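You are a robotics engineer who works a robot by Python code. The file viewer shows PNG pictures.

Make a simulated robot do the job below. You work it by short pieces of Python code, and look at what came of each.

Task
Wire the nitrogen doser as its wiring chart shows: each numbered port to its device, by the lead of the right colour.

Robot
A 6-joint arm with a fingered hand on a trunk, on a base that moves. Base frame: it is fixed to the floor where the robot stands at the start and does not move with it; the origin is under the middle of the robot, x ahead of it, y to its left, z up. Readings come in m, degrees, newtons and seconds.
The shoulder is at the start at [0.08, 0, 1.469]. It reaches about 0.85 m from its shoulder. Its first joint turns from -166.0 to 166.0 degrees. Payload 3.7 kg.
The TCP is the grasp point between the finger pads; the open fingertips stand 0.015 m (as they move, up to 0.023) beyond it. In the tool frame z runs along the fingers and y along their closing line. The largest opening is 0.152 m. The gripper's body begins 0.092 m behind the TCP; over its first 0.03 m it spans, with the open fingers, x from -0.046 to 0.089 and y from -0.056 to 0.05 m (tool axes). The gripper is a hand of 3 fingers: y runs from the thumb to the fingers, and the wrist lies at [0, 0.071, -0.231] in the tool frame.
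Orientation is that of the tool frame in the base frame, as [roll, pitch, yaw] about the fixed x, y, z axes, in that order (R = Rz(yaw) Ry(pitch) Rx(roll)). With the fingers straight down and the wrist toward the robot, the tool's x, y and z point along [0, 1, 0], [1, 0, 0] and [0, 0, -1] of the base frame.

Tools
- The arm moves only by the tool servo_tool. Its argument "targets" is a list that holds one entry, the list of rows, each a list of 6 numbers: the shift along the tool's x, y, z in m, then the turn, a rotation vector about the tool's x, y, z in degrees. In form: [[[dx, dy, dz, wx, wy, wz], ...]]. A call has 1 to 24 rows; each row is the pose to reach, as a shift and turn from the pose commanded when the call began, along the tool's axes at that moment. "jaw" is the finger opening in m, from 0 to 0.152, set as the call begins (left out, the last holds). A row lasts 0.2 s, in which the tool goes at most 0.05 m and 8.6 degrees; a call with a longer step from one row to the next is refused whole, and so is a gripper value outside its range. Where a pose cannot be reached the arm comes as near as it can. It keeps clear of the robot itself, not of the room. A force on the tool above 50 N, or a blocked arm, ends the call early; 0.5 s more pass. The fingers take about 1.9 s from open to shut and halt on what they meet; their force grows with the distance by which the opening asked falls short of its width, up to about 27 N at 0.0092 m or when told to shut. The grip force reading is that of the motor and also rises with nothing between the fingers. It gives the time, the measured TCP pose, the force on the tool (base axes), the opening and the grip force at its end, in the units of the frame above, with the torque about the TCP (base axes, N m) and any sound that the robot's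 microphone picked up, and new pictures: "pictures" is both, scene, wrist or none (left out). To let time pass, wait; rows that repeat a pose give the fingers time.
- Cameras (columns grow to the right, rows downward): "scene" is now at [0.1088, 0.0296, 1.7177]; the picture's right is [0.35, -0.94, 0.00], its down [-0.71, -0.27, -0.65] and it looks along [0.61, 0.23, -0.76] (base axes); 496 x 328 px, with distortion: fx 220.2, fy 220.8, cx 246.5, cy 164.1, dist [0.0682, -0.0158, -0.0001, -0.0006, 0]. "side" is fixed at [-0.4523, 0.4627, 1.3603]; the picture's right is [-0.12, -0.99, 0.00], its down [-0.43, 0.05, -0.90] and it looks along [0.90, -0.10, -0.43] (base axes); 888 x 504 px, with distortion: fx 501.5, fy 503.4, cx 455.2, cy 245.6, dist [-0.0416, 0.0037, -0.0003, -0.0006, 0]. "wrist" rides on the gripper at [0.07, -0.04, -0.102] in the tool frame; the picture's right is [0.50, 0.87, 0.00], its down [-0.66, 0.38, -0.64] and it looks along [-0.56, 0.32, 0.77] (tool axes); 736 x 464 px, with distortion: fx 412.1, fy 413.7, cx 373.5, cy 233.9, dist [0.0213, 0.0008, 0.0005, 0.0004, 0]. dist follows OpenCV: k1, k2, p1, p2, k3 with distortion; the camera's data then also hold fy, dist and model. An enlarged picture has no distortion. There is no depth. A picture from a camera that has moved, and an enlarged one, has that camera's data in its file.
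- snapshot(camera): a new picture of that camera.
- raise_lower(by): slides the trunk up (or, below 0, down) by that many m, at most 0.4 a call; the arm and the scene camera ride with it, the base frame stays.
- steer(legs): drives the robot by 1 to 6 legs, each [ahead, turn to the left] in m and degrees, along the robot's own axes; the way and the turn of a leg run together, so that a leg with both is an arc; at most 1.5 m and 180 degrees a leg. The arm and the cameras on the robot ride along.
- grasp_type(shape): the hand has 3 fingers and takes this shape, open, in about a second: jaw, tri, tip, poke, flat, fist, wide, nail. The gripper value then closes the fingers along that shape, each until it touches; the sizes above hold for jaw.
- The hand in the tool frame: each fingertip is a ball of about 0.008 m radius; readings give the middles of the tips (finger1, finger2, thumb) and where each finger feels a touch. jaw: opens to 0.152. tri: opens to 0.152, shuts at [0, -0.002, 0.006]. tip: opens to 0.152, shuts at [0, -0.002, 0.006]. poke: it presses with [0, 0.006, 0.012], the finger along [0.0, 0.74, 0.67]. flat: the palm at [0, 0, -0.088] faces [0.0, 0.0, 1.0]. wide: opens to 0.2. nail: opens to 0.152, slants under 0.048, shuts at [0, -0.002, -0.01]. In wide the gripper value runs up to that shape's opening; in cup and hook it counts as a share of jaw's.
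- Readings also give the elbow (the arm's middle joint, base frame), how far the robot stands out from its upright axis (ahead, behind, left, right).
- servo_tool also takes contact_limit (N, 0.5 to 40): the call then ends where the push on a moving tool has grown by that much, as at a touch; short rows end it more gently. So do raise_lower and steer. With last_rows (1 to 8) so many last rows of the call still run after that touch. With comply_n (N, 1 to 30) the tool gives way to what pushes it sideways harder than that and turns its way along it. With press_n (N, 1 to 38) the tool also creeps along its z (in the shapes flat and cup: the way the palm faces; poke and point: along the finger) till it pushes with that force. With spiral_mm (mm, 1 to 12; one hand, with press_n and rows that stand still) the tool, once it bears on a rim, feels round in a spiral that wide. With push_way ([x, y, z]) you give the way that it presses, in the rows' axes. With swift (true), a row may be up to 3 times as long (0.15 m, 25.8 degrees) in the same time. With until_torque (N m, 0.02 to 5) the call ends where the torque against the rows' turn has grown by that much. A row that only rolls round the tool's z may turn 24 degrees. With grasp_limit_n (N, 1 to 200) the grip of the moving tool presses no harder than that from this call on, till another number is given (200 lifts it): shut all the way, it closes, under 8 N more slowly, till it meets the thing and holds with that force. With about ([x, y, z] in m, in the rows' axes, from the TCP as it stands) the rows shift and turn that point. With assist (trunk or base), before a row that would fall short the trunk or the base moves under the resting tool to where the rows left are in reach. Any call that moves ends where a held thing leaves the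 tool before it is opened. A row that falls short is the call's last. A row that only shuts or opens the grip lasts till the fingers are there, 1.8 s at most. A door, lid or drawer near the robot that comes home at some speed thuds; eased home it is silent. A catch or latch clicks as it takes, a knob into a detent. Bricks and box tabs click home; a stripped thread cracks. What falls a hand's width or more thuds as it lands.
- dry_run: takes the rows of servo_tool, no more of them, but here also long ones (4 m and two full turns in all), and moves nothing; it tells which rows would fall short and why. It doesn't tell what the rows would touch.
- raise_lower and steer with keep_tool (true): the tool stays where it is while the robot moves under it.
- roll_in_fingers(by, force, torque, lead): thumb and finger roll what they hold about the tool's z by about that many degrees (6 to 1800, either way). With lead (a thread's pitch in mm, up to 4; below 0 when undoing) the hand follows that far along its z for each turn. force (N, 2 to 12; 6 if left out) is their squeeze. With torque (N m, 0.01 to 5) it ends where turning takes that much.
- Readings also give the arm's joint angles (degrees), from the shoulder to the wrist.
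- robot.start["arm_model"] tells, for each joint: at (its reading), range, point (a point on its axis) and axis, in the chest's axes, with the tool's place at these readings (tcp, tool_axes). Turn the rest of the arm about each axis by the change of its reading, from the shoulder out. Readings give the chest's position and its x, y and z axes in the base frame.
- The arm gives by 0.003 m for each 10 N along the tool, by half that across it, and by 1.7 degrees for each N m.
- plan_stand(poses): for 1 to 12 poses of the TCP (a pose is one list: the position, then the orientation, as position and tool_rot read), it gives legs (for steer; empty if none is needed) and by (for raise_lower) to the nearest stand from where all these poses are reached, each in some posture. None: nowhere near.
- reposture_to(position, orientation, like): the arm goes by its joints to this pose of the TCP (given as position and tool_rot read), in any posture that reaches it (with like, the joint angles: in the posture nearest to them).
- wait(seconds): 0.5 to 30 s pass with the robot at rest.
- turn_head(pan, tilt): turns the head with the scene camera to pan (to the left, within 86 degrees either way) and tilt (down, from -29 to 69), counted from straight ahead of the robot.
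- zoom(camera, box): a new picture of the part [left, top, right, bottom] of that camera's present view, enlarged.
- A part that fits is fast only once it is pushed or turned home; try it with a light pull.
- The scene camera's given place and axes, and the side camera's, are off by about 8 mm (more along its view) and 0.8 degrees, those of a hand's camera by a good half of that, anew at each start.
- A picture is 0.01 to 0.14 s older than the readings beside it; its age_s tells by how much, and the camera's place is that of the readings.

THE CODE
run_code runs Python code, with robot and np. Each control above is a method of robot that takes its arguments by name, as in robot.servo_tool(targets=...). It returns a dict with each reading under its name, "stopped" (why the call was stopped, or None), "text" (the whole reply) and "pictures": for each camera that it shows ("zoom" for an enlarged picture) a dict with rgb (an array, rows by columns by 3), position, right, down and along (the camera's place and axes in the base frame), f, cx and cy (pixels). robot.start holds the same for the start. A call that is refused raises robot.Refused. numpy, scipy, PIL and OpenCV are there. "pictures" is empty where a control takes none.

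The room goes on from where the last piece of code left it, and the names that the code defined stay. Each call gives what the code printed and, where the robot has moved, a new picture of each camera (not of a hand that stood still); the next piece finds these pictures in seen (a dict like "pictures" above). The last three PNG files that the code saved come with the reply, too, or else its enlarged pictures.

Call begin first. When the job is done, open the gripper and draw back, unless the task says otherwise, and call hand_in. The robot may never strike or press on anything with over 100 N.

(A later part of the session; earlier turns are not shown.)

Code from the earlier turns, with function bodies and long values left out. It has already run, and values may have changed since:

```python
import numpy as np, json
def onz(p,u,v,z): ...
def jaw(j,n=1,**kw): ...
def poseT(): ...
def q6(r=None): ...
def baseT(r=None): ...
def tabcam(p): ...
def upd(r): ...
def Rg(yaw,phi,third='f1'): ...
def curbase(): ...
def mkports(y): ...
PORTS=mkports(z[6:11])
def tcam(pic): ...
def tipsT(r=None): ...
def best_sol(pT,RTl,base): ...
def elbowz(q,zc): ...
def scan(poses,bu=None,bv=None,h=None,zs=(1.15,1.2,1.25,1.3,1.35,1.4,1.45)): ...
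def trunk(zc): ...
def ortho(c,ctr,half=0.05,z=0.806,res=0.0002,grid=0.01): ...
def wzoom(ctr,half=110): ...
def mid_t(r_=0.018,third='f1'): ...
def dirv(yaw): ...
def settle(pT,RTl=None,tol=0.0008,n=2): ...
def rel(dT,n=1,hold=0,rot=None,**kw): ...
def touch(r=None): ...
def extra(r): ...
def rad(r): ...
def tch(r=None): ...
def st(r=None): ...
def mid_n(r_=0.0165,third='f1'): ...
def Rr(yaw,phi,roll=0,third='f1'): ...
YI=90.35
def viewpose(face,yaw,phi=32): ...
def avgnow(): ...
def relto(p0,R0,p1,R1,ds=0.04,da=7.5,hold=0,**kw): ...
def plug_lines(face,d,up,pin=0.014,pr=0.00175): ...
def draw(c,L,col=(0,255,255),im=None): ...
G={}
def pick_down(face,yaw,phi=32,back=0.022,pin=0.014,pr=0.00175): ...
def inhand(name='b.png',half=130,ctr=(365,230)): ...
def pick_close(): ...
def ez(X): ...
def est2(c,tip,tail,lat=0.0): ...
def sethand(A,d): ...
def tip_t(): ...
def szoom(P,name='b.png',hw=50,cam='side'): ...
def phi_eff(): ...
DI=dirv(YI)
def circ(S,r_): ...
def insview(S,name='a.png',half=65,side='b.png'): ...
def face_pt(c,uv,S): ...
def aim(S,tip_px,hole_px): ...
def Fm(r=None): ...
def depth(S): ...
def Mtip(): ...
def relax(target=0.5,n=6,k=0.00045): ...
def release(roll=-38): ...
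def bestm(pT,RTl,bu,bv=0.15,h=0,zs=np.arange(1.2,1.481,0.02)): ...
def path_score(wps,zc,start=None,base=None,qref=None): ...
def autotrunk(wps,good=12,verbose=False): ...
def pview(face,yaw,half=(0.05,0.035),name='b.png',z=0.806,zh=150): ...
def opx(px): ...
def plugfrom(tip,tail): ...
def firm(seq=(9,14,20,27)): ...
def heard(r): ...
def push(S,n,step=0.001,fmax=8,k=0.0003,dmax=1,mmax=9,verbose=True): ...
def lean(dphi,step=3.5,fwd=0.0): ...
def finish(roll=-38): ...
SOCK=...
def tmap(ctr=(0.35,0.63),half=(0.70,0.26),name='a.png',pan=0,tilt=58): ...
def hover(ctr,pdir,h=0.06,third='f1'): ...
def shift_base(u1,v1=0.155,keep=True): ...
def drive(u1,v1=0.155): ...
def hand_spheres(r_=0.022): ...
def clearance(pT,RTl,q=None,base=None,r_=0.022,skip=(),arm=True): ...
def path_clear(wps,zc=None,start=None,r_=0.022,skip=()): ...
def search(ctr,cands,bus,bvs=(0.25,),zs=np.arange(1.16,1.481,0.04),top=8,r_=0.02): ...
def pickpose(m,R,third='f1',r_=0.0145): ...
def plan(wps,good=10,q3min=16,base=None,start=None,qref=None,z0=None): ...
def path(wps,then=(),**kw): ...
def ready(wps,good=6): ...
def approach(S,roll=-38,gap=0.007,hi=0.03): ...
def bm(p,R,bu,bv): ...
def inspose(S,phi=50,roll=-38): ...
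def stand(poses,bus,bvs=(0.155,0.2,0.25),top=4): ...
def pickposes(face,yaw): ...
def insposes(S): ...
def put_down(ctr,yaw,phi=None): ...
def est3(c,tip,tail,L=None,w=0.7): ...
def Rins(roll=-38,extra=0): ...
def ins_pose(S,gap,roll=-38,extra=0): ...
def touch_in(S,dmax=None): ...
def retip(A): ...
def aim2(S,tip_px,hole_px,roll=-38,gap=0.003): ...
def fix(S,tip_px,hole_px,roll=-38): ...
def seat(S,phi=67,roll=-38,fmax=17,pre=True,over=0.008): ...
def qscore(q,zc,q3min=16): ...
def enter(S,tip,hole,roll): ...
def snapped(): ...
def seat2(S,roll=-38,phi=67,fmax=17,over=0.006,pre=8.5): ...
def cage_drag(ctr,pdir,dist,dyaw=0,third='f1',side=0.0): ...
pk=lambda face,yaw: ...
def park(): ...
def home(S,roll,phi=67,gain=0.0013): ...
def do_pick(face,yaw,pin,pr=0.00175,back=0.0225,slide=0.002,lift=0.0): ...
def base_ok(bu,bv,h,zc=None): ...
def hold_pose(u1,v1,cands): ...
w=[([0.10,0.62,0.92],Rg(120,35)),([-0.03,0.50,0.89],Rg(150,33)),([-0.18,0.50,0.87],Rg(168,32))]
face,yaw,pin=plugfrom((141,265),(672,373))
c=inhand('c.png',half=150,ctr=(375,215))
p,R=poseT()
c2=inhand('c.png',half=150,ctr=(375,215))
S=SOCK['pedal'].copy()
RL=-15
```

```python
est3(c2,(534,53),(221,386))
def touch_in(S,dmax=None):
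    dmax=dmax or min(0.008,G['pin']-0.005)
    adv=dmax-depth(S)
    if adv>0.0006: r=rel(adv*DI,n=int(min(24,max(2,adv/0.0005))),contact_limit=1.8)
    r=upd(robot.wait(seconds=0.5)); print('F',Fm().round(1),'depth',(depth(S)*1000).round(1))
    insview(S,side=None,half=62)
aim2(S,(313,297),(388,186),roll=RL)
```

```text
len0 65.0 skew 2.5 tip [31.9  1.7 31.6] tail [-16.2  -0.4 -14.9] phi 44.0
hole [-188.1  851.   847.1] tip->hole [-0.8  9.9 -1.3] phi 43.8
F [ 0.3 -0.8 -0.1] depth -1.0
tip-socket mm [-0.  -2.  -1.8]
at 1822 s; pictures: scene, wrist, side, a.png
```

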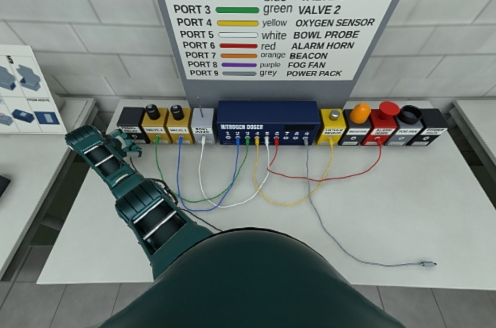

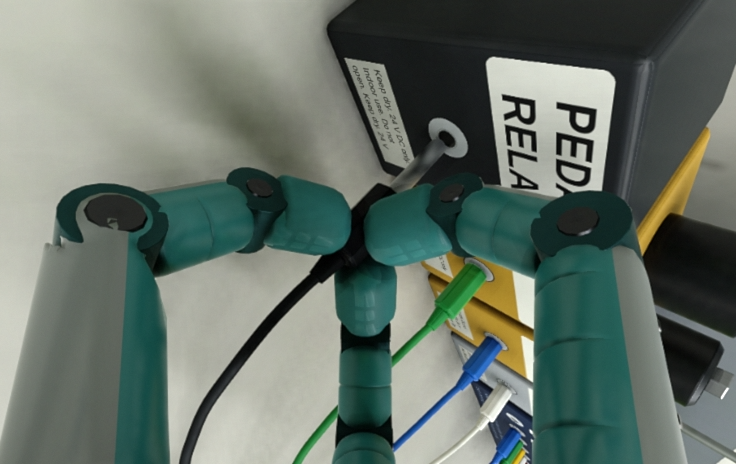

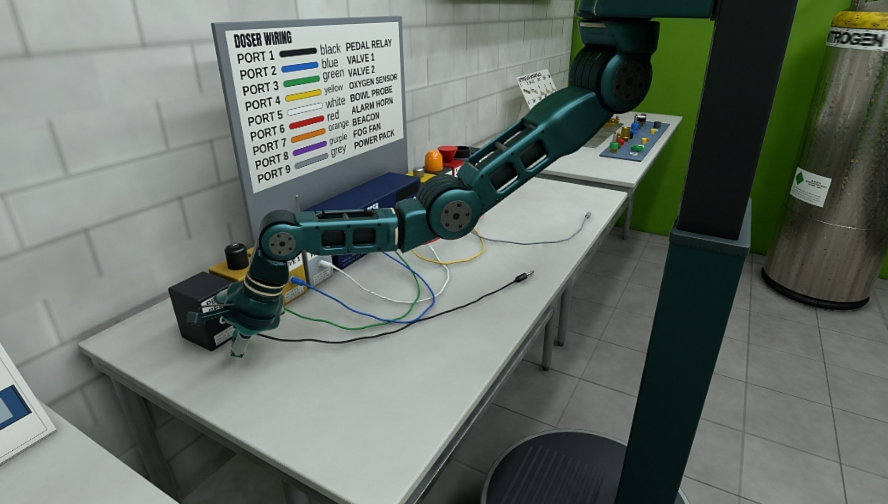

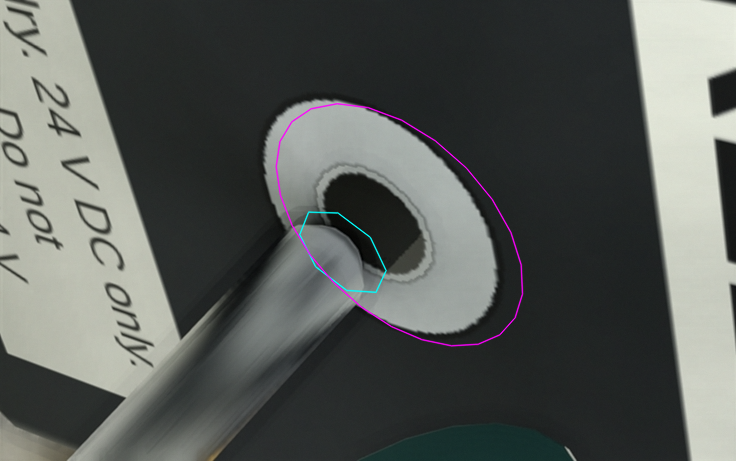

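```python
push(S,6,fmax=2.0,dmax=0.006,k=0.0); st(); insview(S,side=None,half=62)
```

```text
d-1.0 F[-0.1 -0.7  0.1] M0.02  | d-1.0 F[ 0.5 -3.2 -0.1] M0.04 
push -> force
p=[-189.5  805.2  847.4] F=[ 0.5 -3.2 -0.1] w=0.0097 gf=27.1 rad=[[7.1, 15.4, 14.4], [-15.5, -11.5, -10.2]] tipsz=[863.1 854.2 846.6] touch=[[-190.8, 798.9, 853.7], [-182.1, 795.4, 846.0], [-193.8, 794.9, 842.5]]  []
tip-socket mm [-0.4 -1.9 -2.7]
at 1825 s; pictures: scene, wrist, side, a.png
```

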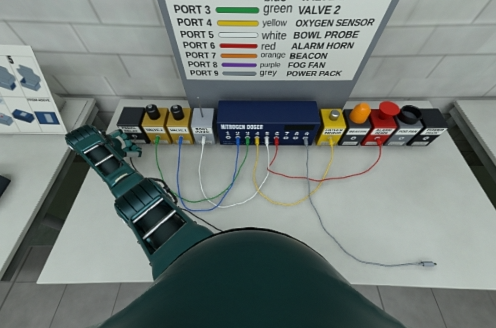

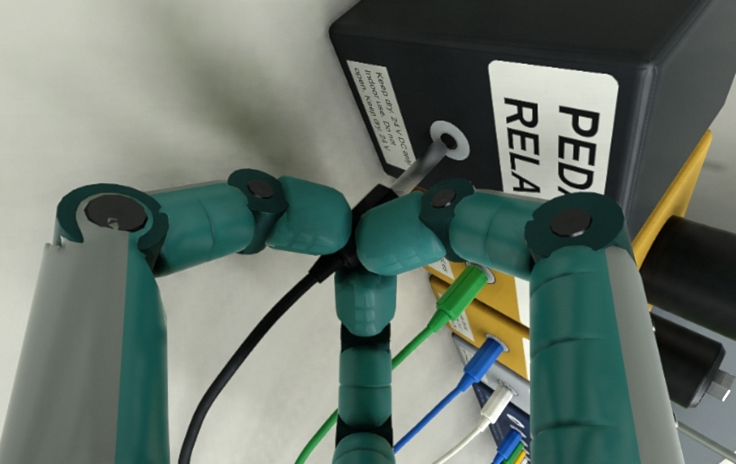

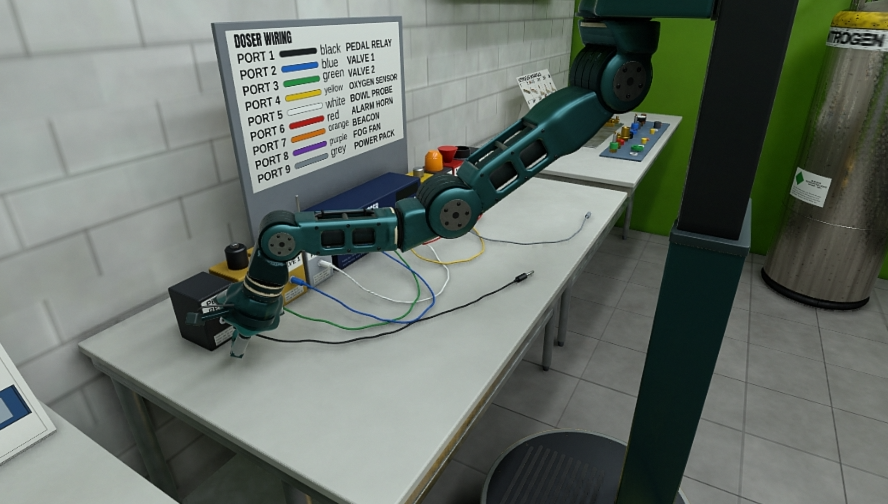

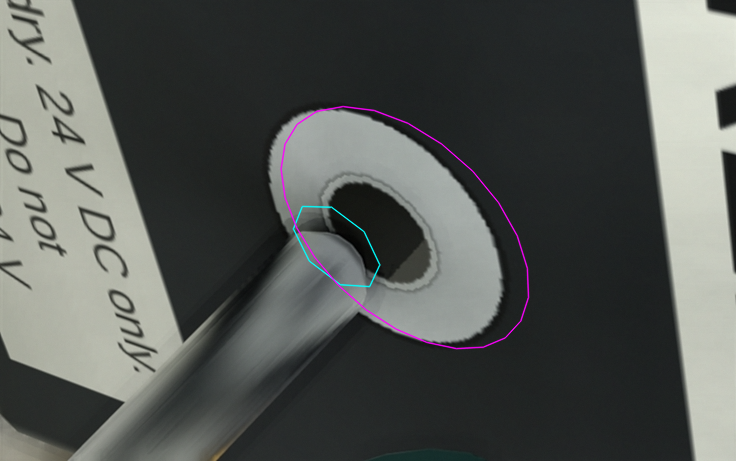

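```python
fix(S,(343,249),(379,233),roll=RL); st()
```

```text
miss [-2.3 -0.   3.3] lat 4.4
F [ 0.1 -0.2 -0.1] depth 0.2
tip-socket mm [ 0.6  0.2 -1.7]
p=[-189.1  804.2  848.6] F=[ 0.2 -0.1 -0.3] w=0.0103 gf=19.1 rad=[[9.7, 15.3, 14.4], [-11.4, -10.6, -10.2]] tipsz=[863.1 854.  847. ] touch=[[-190.8, 803.2, 854.6], [-180.6, 794.3, 847.4], [-193.0, 794.8, 843.4]]  []
at 1831 s; pictures: scene, wrist, side, a.png
```

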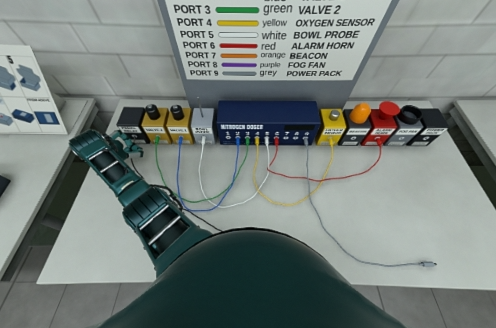

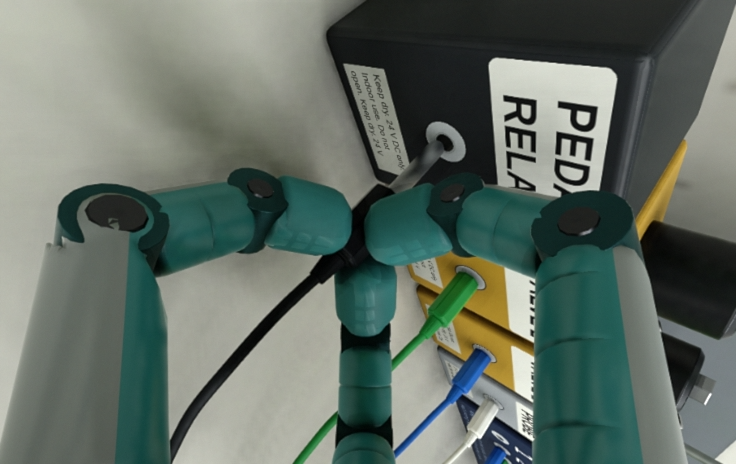

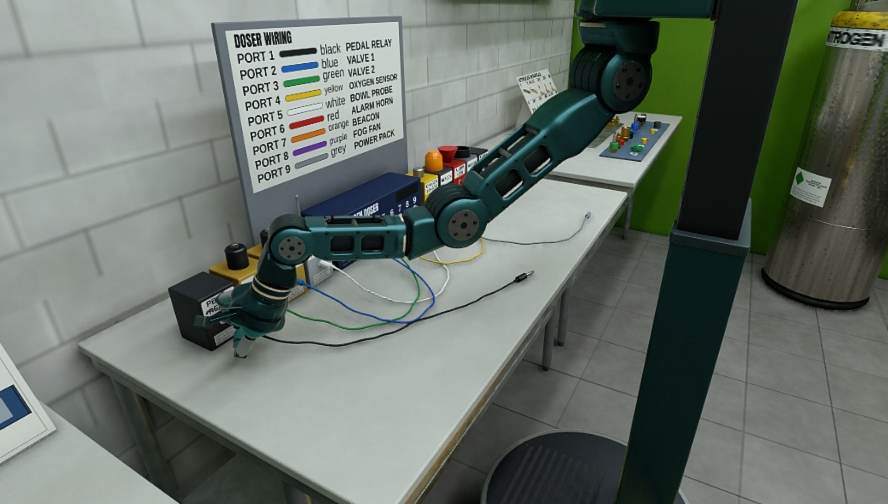

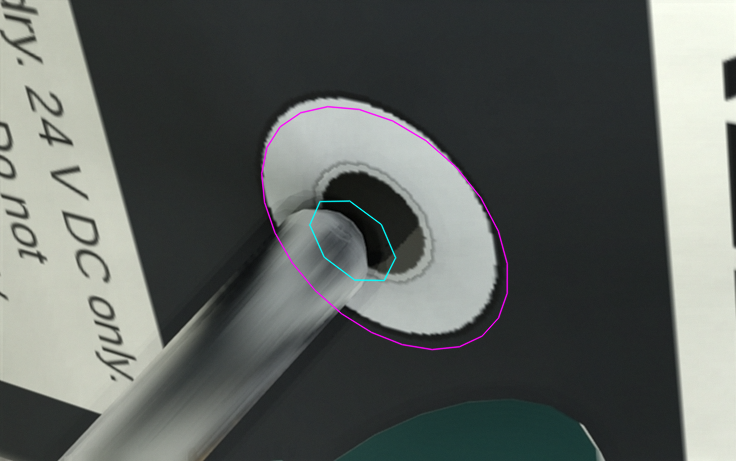

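```python
def nudge(S,tip_px,hole_px,g=1.0):
    P=face_pt(G['cz'],tip_px,S); H=face_pt(G['cz'],hole_px,S); e=(H-P)*g; print('miss',(e*1000).round(1))
    rel(-0.0015*DI,n=1,hold=1); rel(e,n=1,hold=2); touch_in(S)
nudge(S,(345,228),(374,222)); st()
```

```text
miss [-1.1 -0.   2.4]
F [ 0.1 -0.1 -0.4] depth 7.7
tip-socket mm [-0.7  7.5  0.9]
p=[-189.8  811.5  851. ] F=[ 0.  -0.  -0.1] w=0.0102 gf=18.1 rad=[[9.7, 15.3, 14.4], [-11.4, -9.7, -10.2]] tipsz=[865.5 856.1 849.4] touch=[[-191.1, 809.5, 857.3], [-182.3, 802.7, 849.9], [-194.0, 802.4, 845.4]]  []
at 1838 s; pictures: scene, wrist, side, a.png
```

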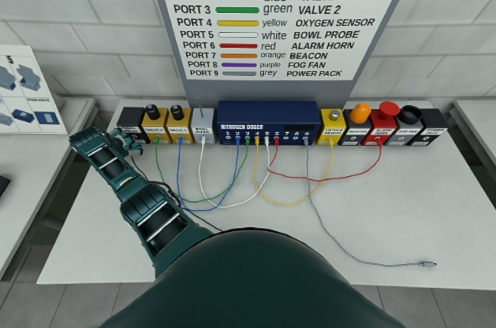

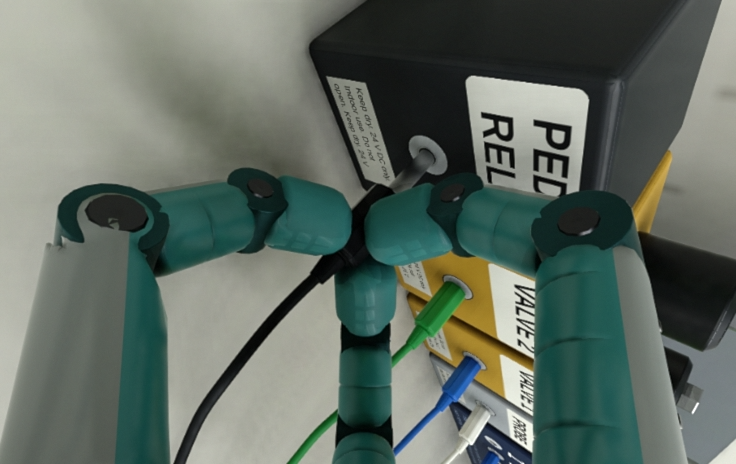

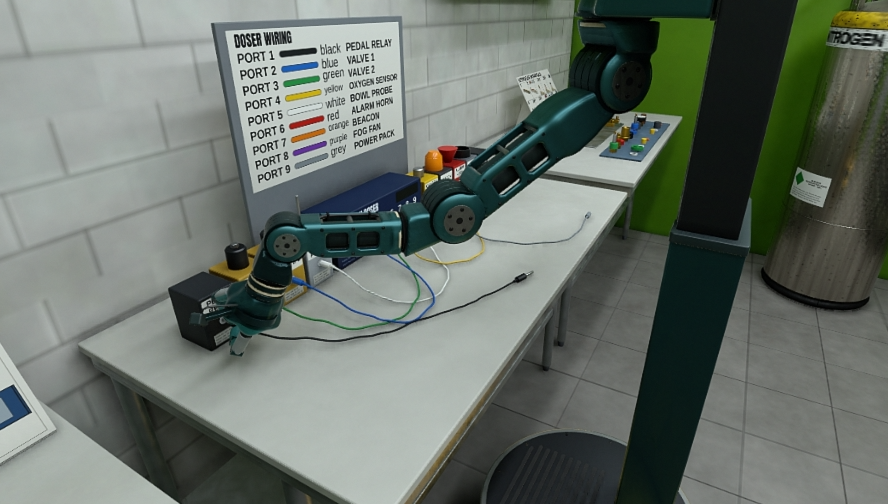

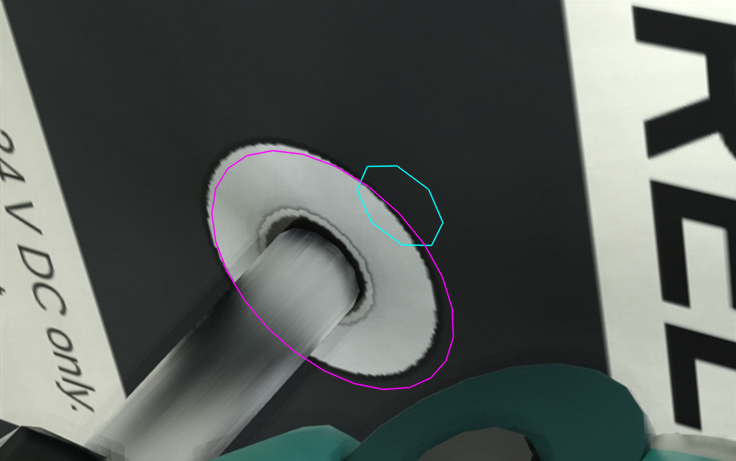

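```python
push(S,12,step=0.0012,fmax=7,dmax=0.016,mmax=0.15); lean(56-phi_eff(),step=3); push(S,12,step=0.0012,fmax=7,dmax=0.023,mmax=0.15); st(); insview(S,side=None,half=90)
```

```text
d9.7 F[-0.1 -0.2 -0.1] M0.03  | d10.3 F[-0.  -1.7  0. ] M0.03  | d11.3 F[-0.2 -2.6  0. ] M0.02  | d11.3 F[-0.3 -2.1  0.3] M0.04  | d11.6 F[-1.  -3.9  1.1] M0.06  | d12.2 F[-1.  -5.   1.2] M0.02  | d14.4 F[-0.1 -4.8  1. ] M0.09  | d14.9 F[-0.9 -5.2  1.1] M0.03  | d17.5 F[-0.6 -4.   0.4] M0.04 
push -> depth
lean F[-0.6 -3.5  0.2]  | F[-1.3 -2.5 -0.6]  | F[-2.  -2.4 -1.6]  phi 56.0
d17.4 F[-0.2 -3.6 -1. ] M0.06  | d17.9 F[-0.1 -5.2 -0. ] M0.11  | d18.0 F[ 0.9 -7.5  0.6] M0.07 
push -> force
p=[-191.4  821.7  851.2] F=[ 0.9 -7.5  0.6] w=0.0089 gf=26.9 rad=[[8.2, 15.6, 14.4], [-11.4, -11.4, -10.2]] tipsz=[864.  855.  847.8] touch=[[-193.0, 818.2, 855.3], [-183.1, 813.0, 848.0], [-196.5, 811.9, 845.1]]  []
tip-socket mm [-1.9 17.5 -0.4]
at 1859 s; pictures: scene, wrist, side, a.png
```

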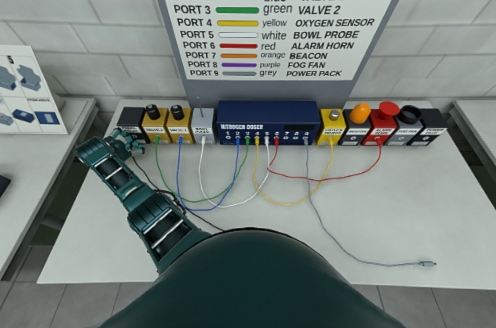

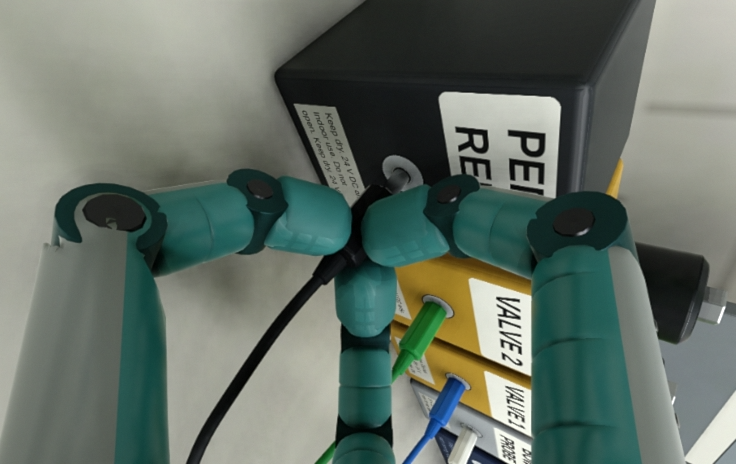

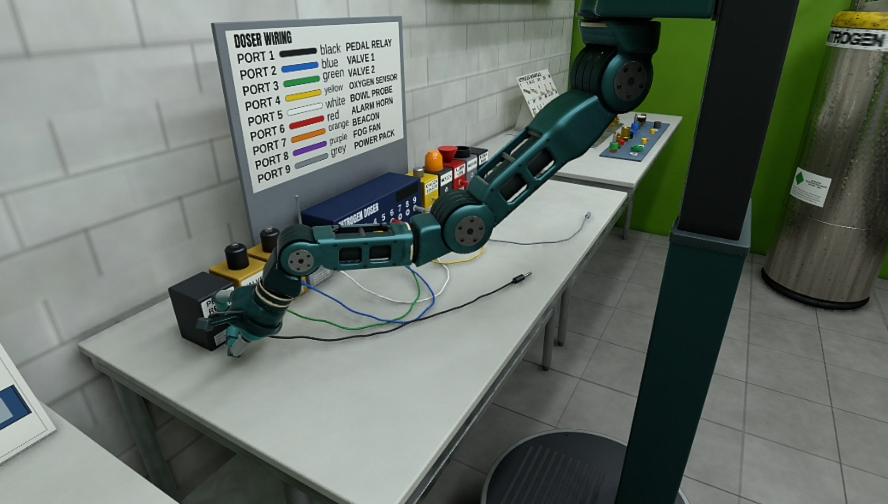

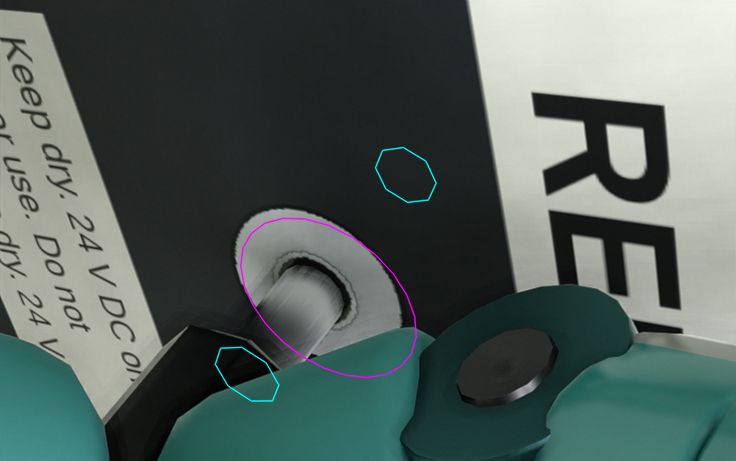

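```python
push(S,12,step=0.001,fmax=11,dmax=0.024,mmax=0.2,k=0.0002); seat2(S,RL,phi=65,pre=8)
```

```text
d18.4 F[-0.  -8.9  0. ] M0.11  | d18.1 F[  0.7 -10.3  -0.4] M0.07  | d22.6 F[-0.2 -9.1 -0.4] M0.07  | d22.8 F[ -0.3 -10.6   0.5] M0.11  | d22.8 F[ -0.  -10.7   0.4] M0.04  | d21.7 F[  0.  -11.7   0.6] M0.08 
push -> force
d25.2 F[  0.2 -10.   -0.2] M0.02 
push -> force
lean F[-0.5 -8.9  0.6]  phi 58.5
lean F[-0.4 -7.6 -0.6]  phi 61.0
lean F[-1.4 -6.8 -0.1]  phi 63.5
lean F[-0.5 -6.8 -0.6]  phi 65.0
d25.5 F[-1.2 -7.4  0.3] M0.24  | d25.5 F[-0.8 -9.2  1.1] M0.22  | d25.8 F[ -0.8 -10.8  -0.2] M0.20  | d26.0 F[ -0.3 -12.3   0.2] M0.15  | d26.6 F[ -0.4 -12.6   0.1] M0.17  | d29.3 F[ -0.5 -10.6  -0.4] M0.10  | d30.1 F[ -0.1 -12.    0.5] M0.13  | d30.6 F[  0.5 -12.5   0.9] M0.15  | d31.8 F[ -0.3 -11.   -0.4] M0.11 heard: snap
push -> heard
SNAP
relaxed F [ 0.7 -0.7 -0.2] M [-0.11  0.03  0.03] d 33.4
p=[-192.5  834.3  852.8] F=[ 0.1 -0.8  0.4] w=0.0185 gf=0.1 rad=[[16.5, 17.4, 18.1], [-9.8, -10.4, -9.9]] tipsz=[870.9 853.6 844.7] touch=None  []
p=[-192.5  827.4  853.3] F=[-0.  -0.1  0.5] w=0.0185 gf=0.0 rad=[[16.5, 17.4, 18.1], [-9.8, -10.4, -9.9]] tipsz=[871.5 854.  845.2] touch=None  []
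p=[-195.4  816.2  864.4] F=[-0.1  0.4 -0.7] w=0.0247 gf=0.1 rad=[[22.0, 20.6, 21.0], [-10.0, -10.2, -10.2]] tipsz=[887.8 864.4 854.9] touch=None  []
p=[-200.8  806.7  902.1] F=[-0.4 -1.  -0.1] w=0.0247 gf=0.0 rad=[[22.0, 20.6, 21.0], [-10.0, -10.2, -10.2]] tipsz=[925.5 902.1 892.6] touch=None  []
at 1897 s; pictures: scene, wrist, side, a.png
```

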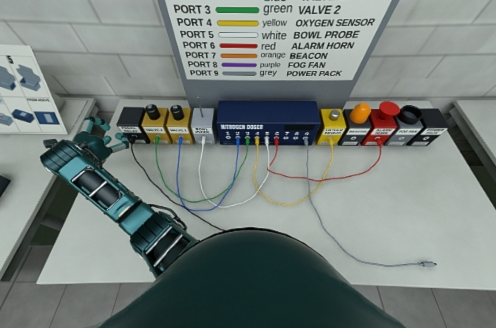

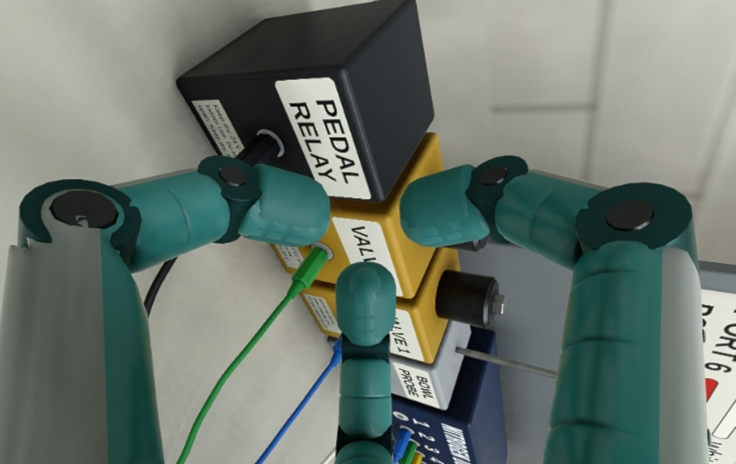

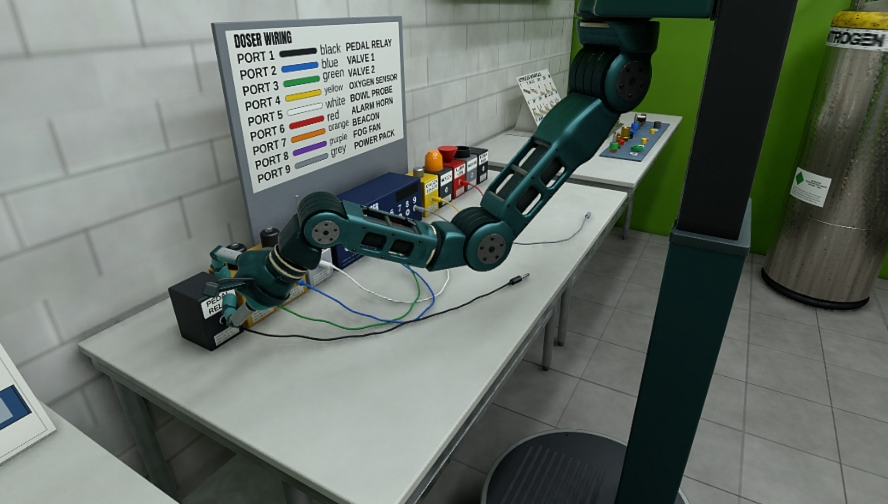

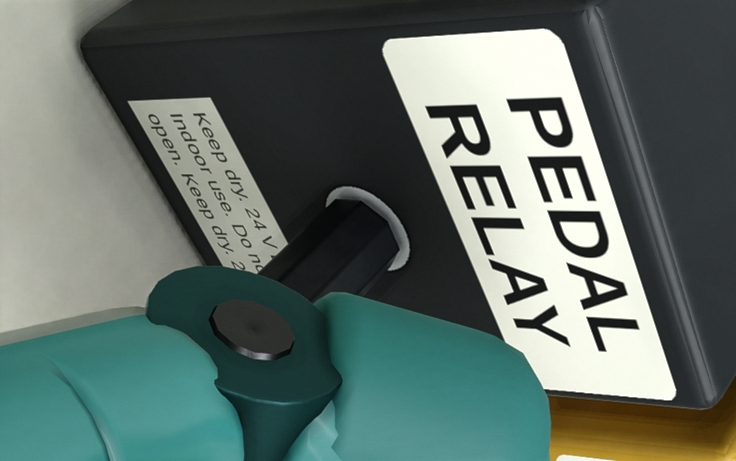

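```python
cs=tabcam(seen['side']); A_=onz(cs,529,274,0.807); B_=onz(cs,507,285,0.807); print(A_,B_)
yaw=np.degrees(np.arctan2(*(A_-B_)[1::-1])); face=A_-0.03*dirv(yaw); print(face,yaw)
stand(pickposes(face,yaw)+insposes(PORTS[0]),[0.235],bvs=(0.0,0.05,0.1,0.155))
path([([-0.15,0.72,0.98],Rr(YI,55,-10)),([0.15,0.74,0.98],Rg(70,40))])
r=upd(robot.steer(legs=[[-0.17,0]],keep_tool=True)); print(baseT(),r['stopped'])
vp=viewpose(face,yaw); path([(vp[0]+[0,0,0.04],vp[1]),vp])
jaw(0.028,grasp_limit_n=5); pview(face,yaw,half=(0.06,0.045),zh=190); print(q6(),curbase()[0])
```

```text
[0.3229 0.4576 0.807 ] [0.252  0.4808 0.807 ]
[0.2943 0.4669 0.807 ] -18.10940143996605
(9, 0.23, 0.05, [9, 15, 32, 36])
(7, 0.23, 0.1, [7, 15, 38, 42])
(6, 0.23, 0.155, [6, 13, 45, 50])
(-99, 0.23, 0.0, [9, 16, -99, 28])
(np.float64(0.23997348472594648), np.float64(0.06249621291315124), np.float64(1.0)) None
[ -5.8   8.  105.6 -20.9 -85.4 161.4] [0.2379 0.0618 1.3397]
at 1911 s; pictures: scene, wrist, side, b.png
```

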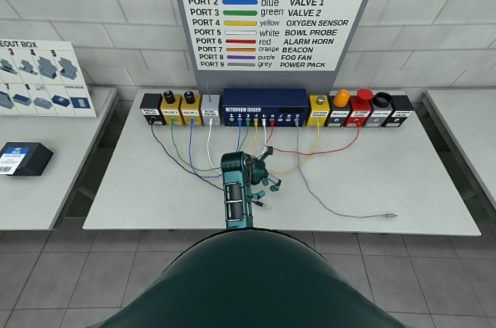

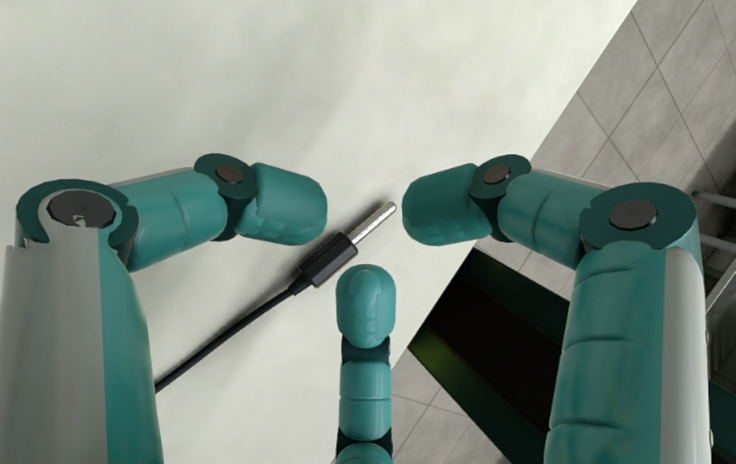

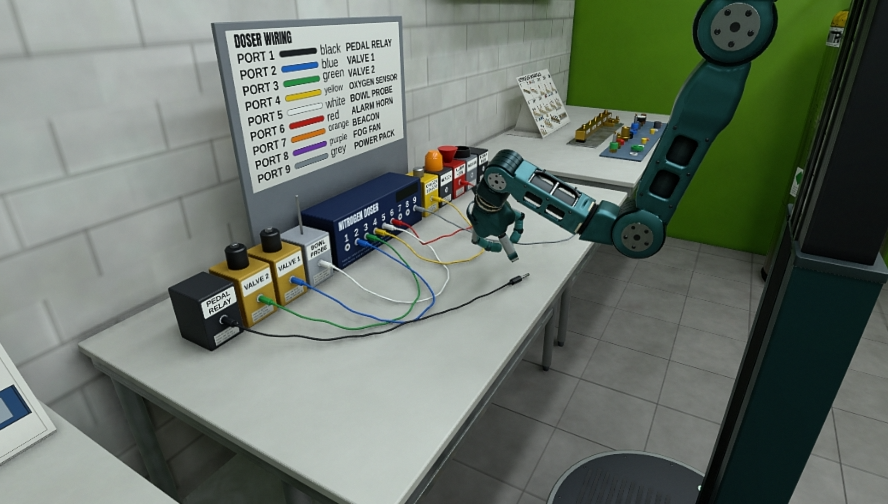

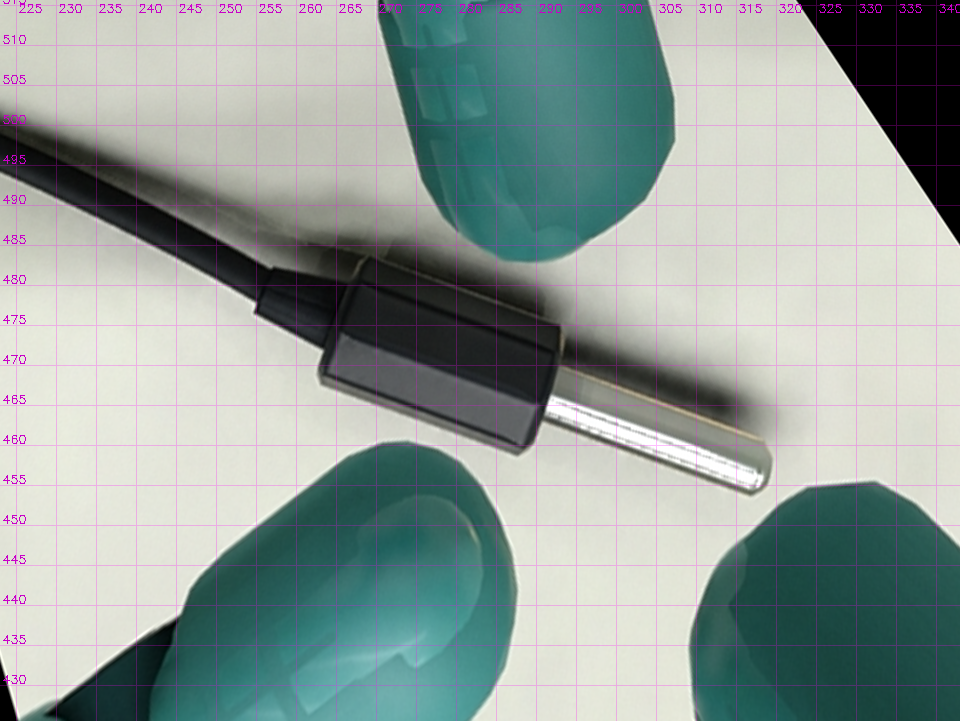

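```python
face,yaw,pin=plugfrom((770,472),(263,290))
do_pick(face+0.0005*dirv(yaw+90),yaw,0.030,pr=0.0032,back=0.0245,slide=0.001,lift=0.018)
p,R=poseT(); path([(p+[-0.04,0.04,0.04],Rg(0,34)),([0.18,0.62,0.93],Rg(45,38)),([0.145,0.73,0.92],Rr(YI,46,-25))],ds=0.02,da=5)
c=inhand('c.png',half=150,ctr=(375,215))
```

```text
face [0.2916 0.4666 0.    ] yaw -19.746836605426115 pin 0.029334635404077165
p=[278.2 469.9 806.2] F=[ 0.3 -0.7  2.8] w=0.0277 gf=0.1 rad=[[22.0, 22.1, 21.6], [-10.0, -10.2, -9.8]] tipsz=[826.3 809.1 809. ] touch=[None, [240.5, 442.7, 800.2], [266.1, 516.4, 799.6]]  []
planned face [0.2916 0.4661] centred face [0.2912 0.4653] tips z [0.8263 0.8091 0.809 ]
p=[278.1 469.6 806.8] F=[-0.6 -0.2  5.4] w=0.0165 gf=5.4 rad=[[14.3, 16.0, 16.1], [-11.6, -10.8, -11.3]] tipsz=[824.2 811.8 812.1] touch=[[281.5, 469.1, 815.2], [266.3, 467.5, 808.0], [270.0, 480.0, 810.1]]  []
p=[279.4 470.1 819.8] F=[-0.4 -0.1  0. ] w=0.0157 gf=2.7 rad=[[14.1, 16.2, 16.1], [-11.5, -10.5, -11.3]] tipsz=[836.9 824.7 825.1] touch=[None, [265.9, 467.3, 823.0], [270.4, 480.1, 824.0]]  []
p=[279.1 470.  839.4] F=[ 0.1  0.2 -0.1] w=0.0118 gf=19.1 rad=[[9.9, 15.4, 14.5], [-13.3, -9.9, -10.1]] tipsz=[855.9 844.1 844.4] touch=[[279.0, 471.2, 846.7], [268.6, 467.3, 839.8], [273.5, 478.8, 839.4]]  []
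at 1935 s; pictures: scene, wrist, side, a.png, b.png, c.png
```

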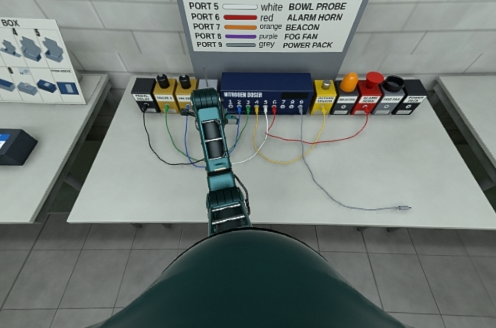

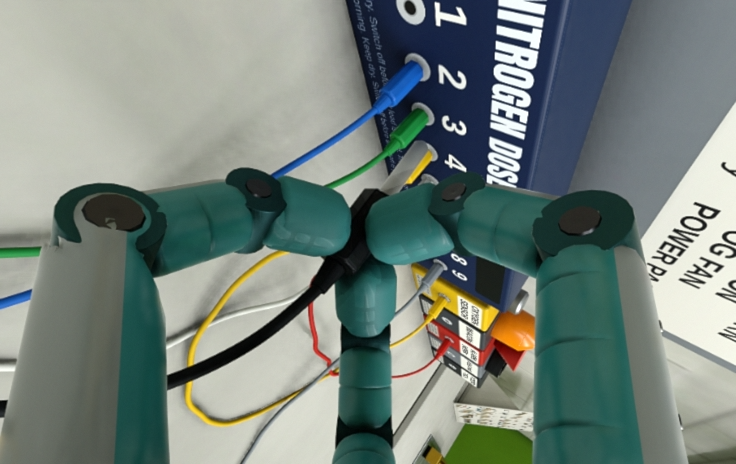

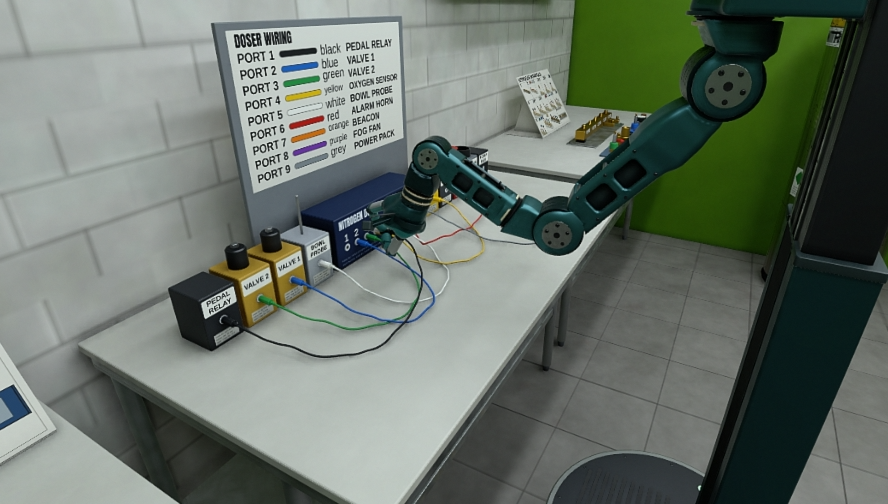

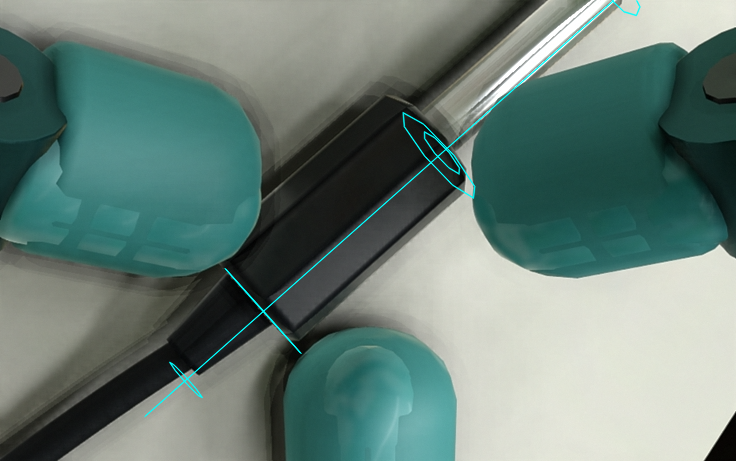

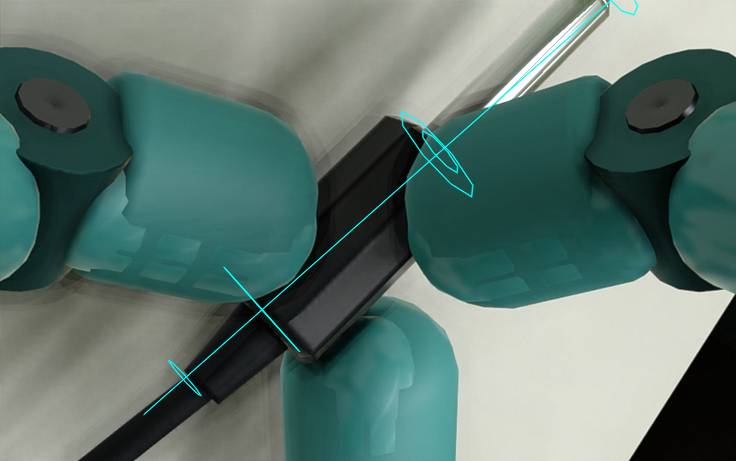

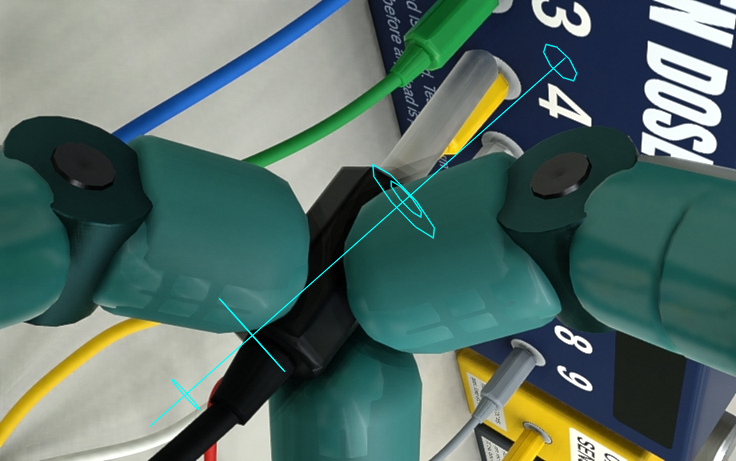

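```python
G['back']=0.0225; est3(c,(492,54),(228,412))
trunk(1.36); print(round(base_ok(0.24,0.15,1)))
r=upd(robot.steer(legs=[[0.09,0]],keep_tool=True)); print(baseT(),r['stopped'])
S=PORTS[0].copy(); RL=-38; approach(S,roll=RL,gap=0.008); print(q6(),curbase()[0])
```

```text
len0 67.9 skew 0.0 tip [26.   0.4 34.9] tail [-15.1   0.4 -19.1] phi 52.7
23
(np.float64(0.23725390814771788), np.float64(0.1550478412253271), np.float64(1.1999999999999957)) None
p=[154.6 801.8 848.7] F=[-0.  -0.8  0. ] w=0.0119 gf=18.3 rad=[[10.9, 15.9, 13.5], [-12.1, -10.7, -9.7]] tipsz=[860.8 857.5 841.9] touch=[[149.9, 800.4, 852.9], [162.0, 792.9, 852.0], [150.4, 793.0, 843.2]]  []
tip-socket mm [-0. -9. -1.]
[-17.1  23.8  64.4  -8.2 -65.3  54.9] [0.2361 0.1509 1.3609]
at 1946 s; pictures: scene, wrist, side, a.png
```

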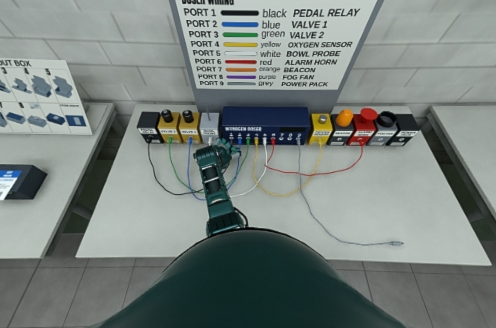

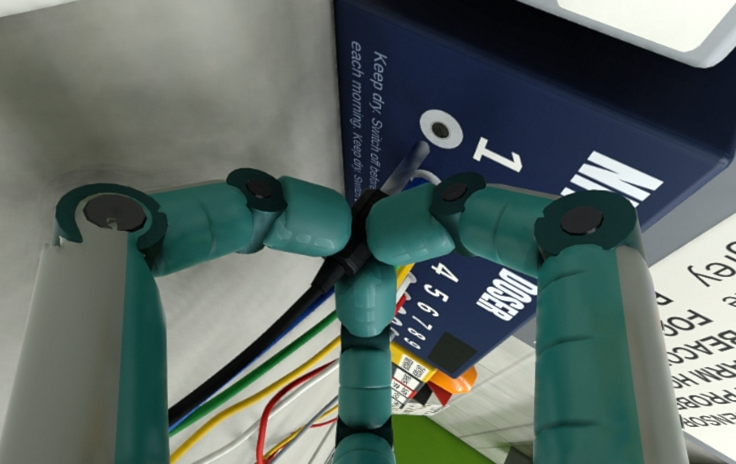

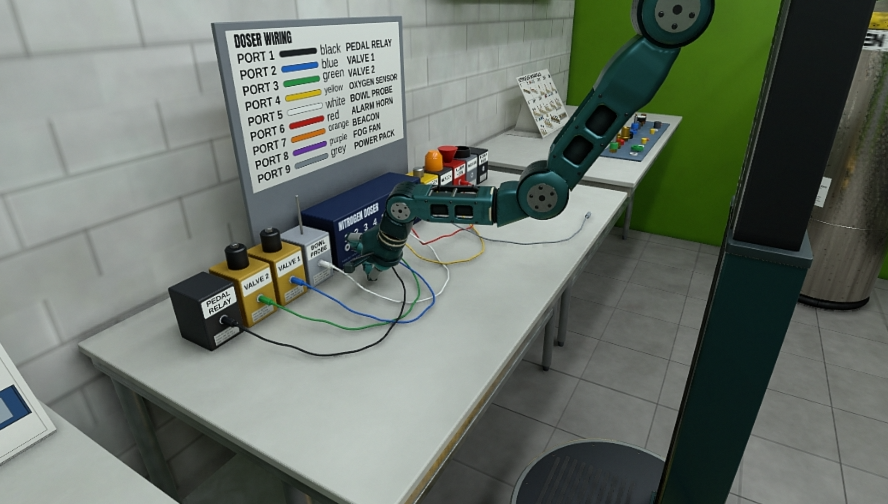

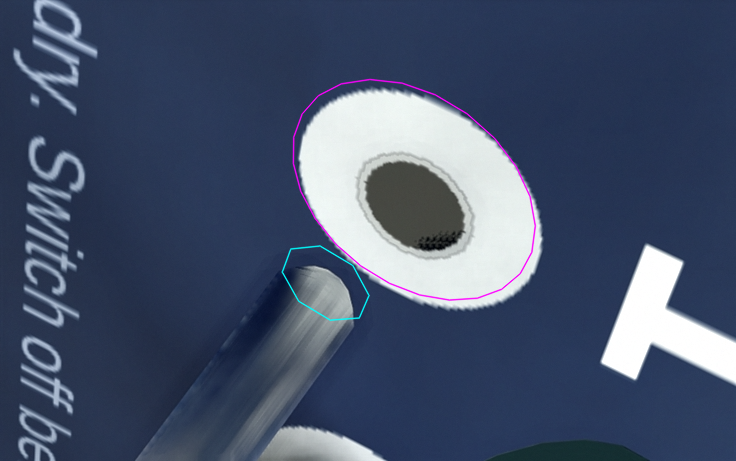

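```python
aim2(S,(331,279),(415,206),roll=RL); st()
```

```text
hole [156.3 853.  850. ] tip->hole [1.1 9.6 1.3] phi 52.4
F [-0.6 -0.2 -0.5] depth 5.6
tip-socket mm [0.2 4.6 0.7]
p=[155.4 815.7 850.2] F=[-1.6 -0.3 -0.3] w=0.0118 gf=19.1 rad=[[10.9, 15.9, 13.5], [-12.1, -10.7, -10.5]] tipsz=[862.2 858.9 843.8] touch=[[151.2, 814.0, 854.5], [162.5, 805.9, 853.5], [151.6, 807.0, 844.7]]  []
at 1951 s; pictures: scene, wrist, side, a.png
```

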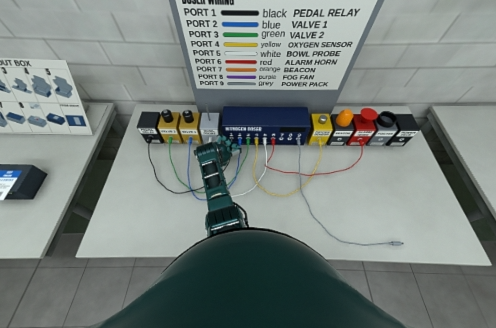

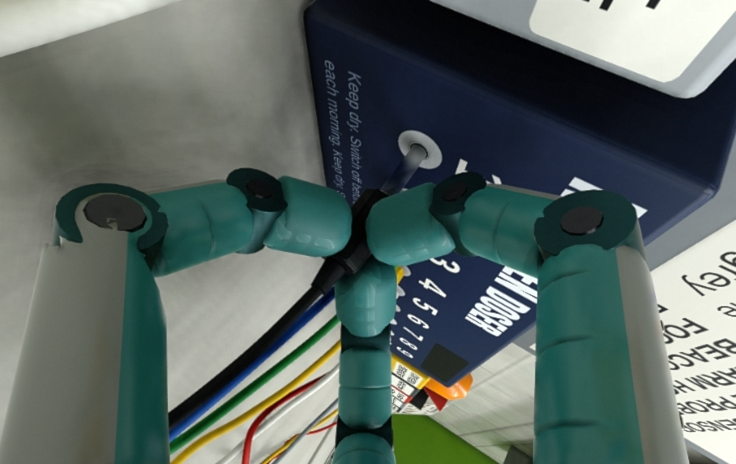

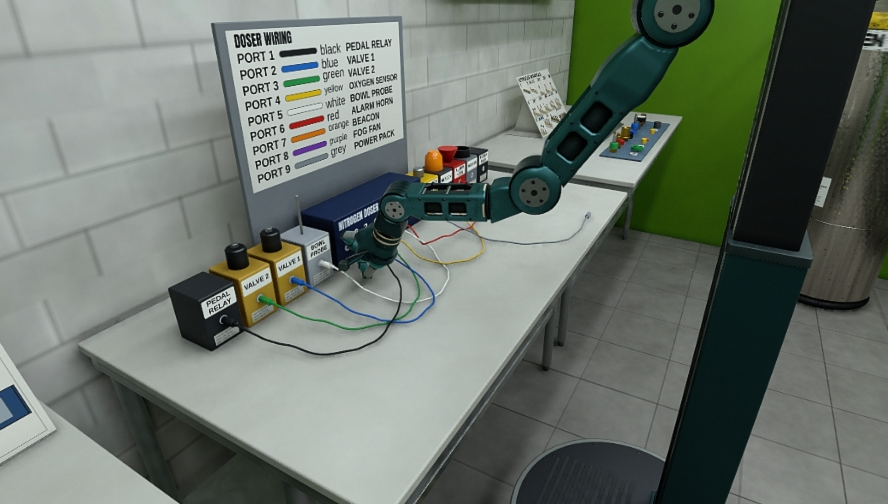

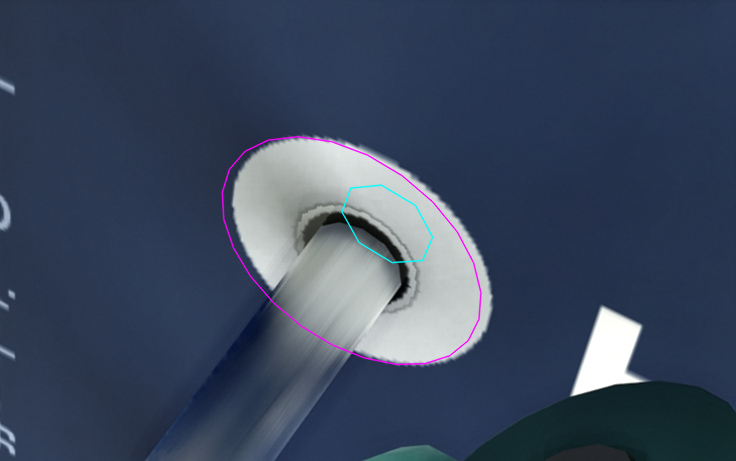

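```python
push(S,26,step=0.001,fmax=11,dmax=0.022,mmax=0.2,k=0.0002); st(); insview(S,side=None,half=110)
```

```text
d5.5 F[-1.6 -0.5 -0.7] M0.01  | d5.9 F[-1.5 -0.5 -0.8] M0.02  | d8.4 F[-1.3 -0.6 -0.6] M0.03  | d7.3 F[-0.8 -0.3 -0.2] M0.01  | d7.3 F[-0.5 -0.2 -0.2] M0.03  | d8.9 F[-0.5 -0.1 -0.2] M0.02  | d10.6 F[-0.4 -1.  -0.2] M0.02  | d11.1 F[-0.  -1.9  0.1] M0.02  | d11.5 F[-0.3 -2.8 -0.2] M0.05  | d12.2 F[-0.1 -3.  -0.1] M0.01  | d14.5 F[-1.1 -3.  -0.3] M0.03  | d15.4 F[-0.7 -3.  -0.2] M0.03  | d15.8 F[-0.2 -3.2  0.1] M0.03  | d16.6 F[-0.7 -2.9  0.1] M0.01  | d17.2 F[-0.2 -3.4 -0.1] M0.03  | d18.6 F[-0.1 -4.5  0.4] M0.02  | d19.1 F[ 0.4 -5.6  0.4] M0.03  | d18.1 F[-0.3 -6.3  0. ] M0.04  | d18.5 F[-0.  -7.5  0.6] M0.01  | d20.5 F[ 0.4 -8.9  0.8] M0.04  | d20.6 F[-0.1 -9.9  0.4] M0.01  | d20.8 F[-0.7 -9.6  0.4] M0.03  | d21.0 F[ -0.  -10.8   0.6] M0.07  | d22.8 F[ 0.1 -9.3  0.5] M0.03 
push -> depth
p=[153.3 832.9 850.8] F=[ 0.1 -9.3  0.5] w=0.0122 gf=27.2 rad=[[10.0, 15.9, 14.4], [-12.9, -10.7, -10.9]] tipsz=[862.9 859.6 843.8] touch=[[149.4, 829.5, 855.3], [160.8, 823.7, 853.4], [148.8, 824.7, 845.2]]  []
tip-socket mm [-1.2 21.9  0.9]
at 1983 s; pictures: scene, wrist, side, a.png
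```

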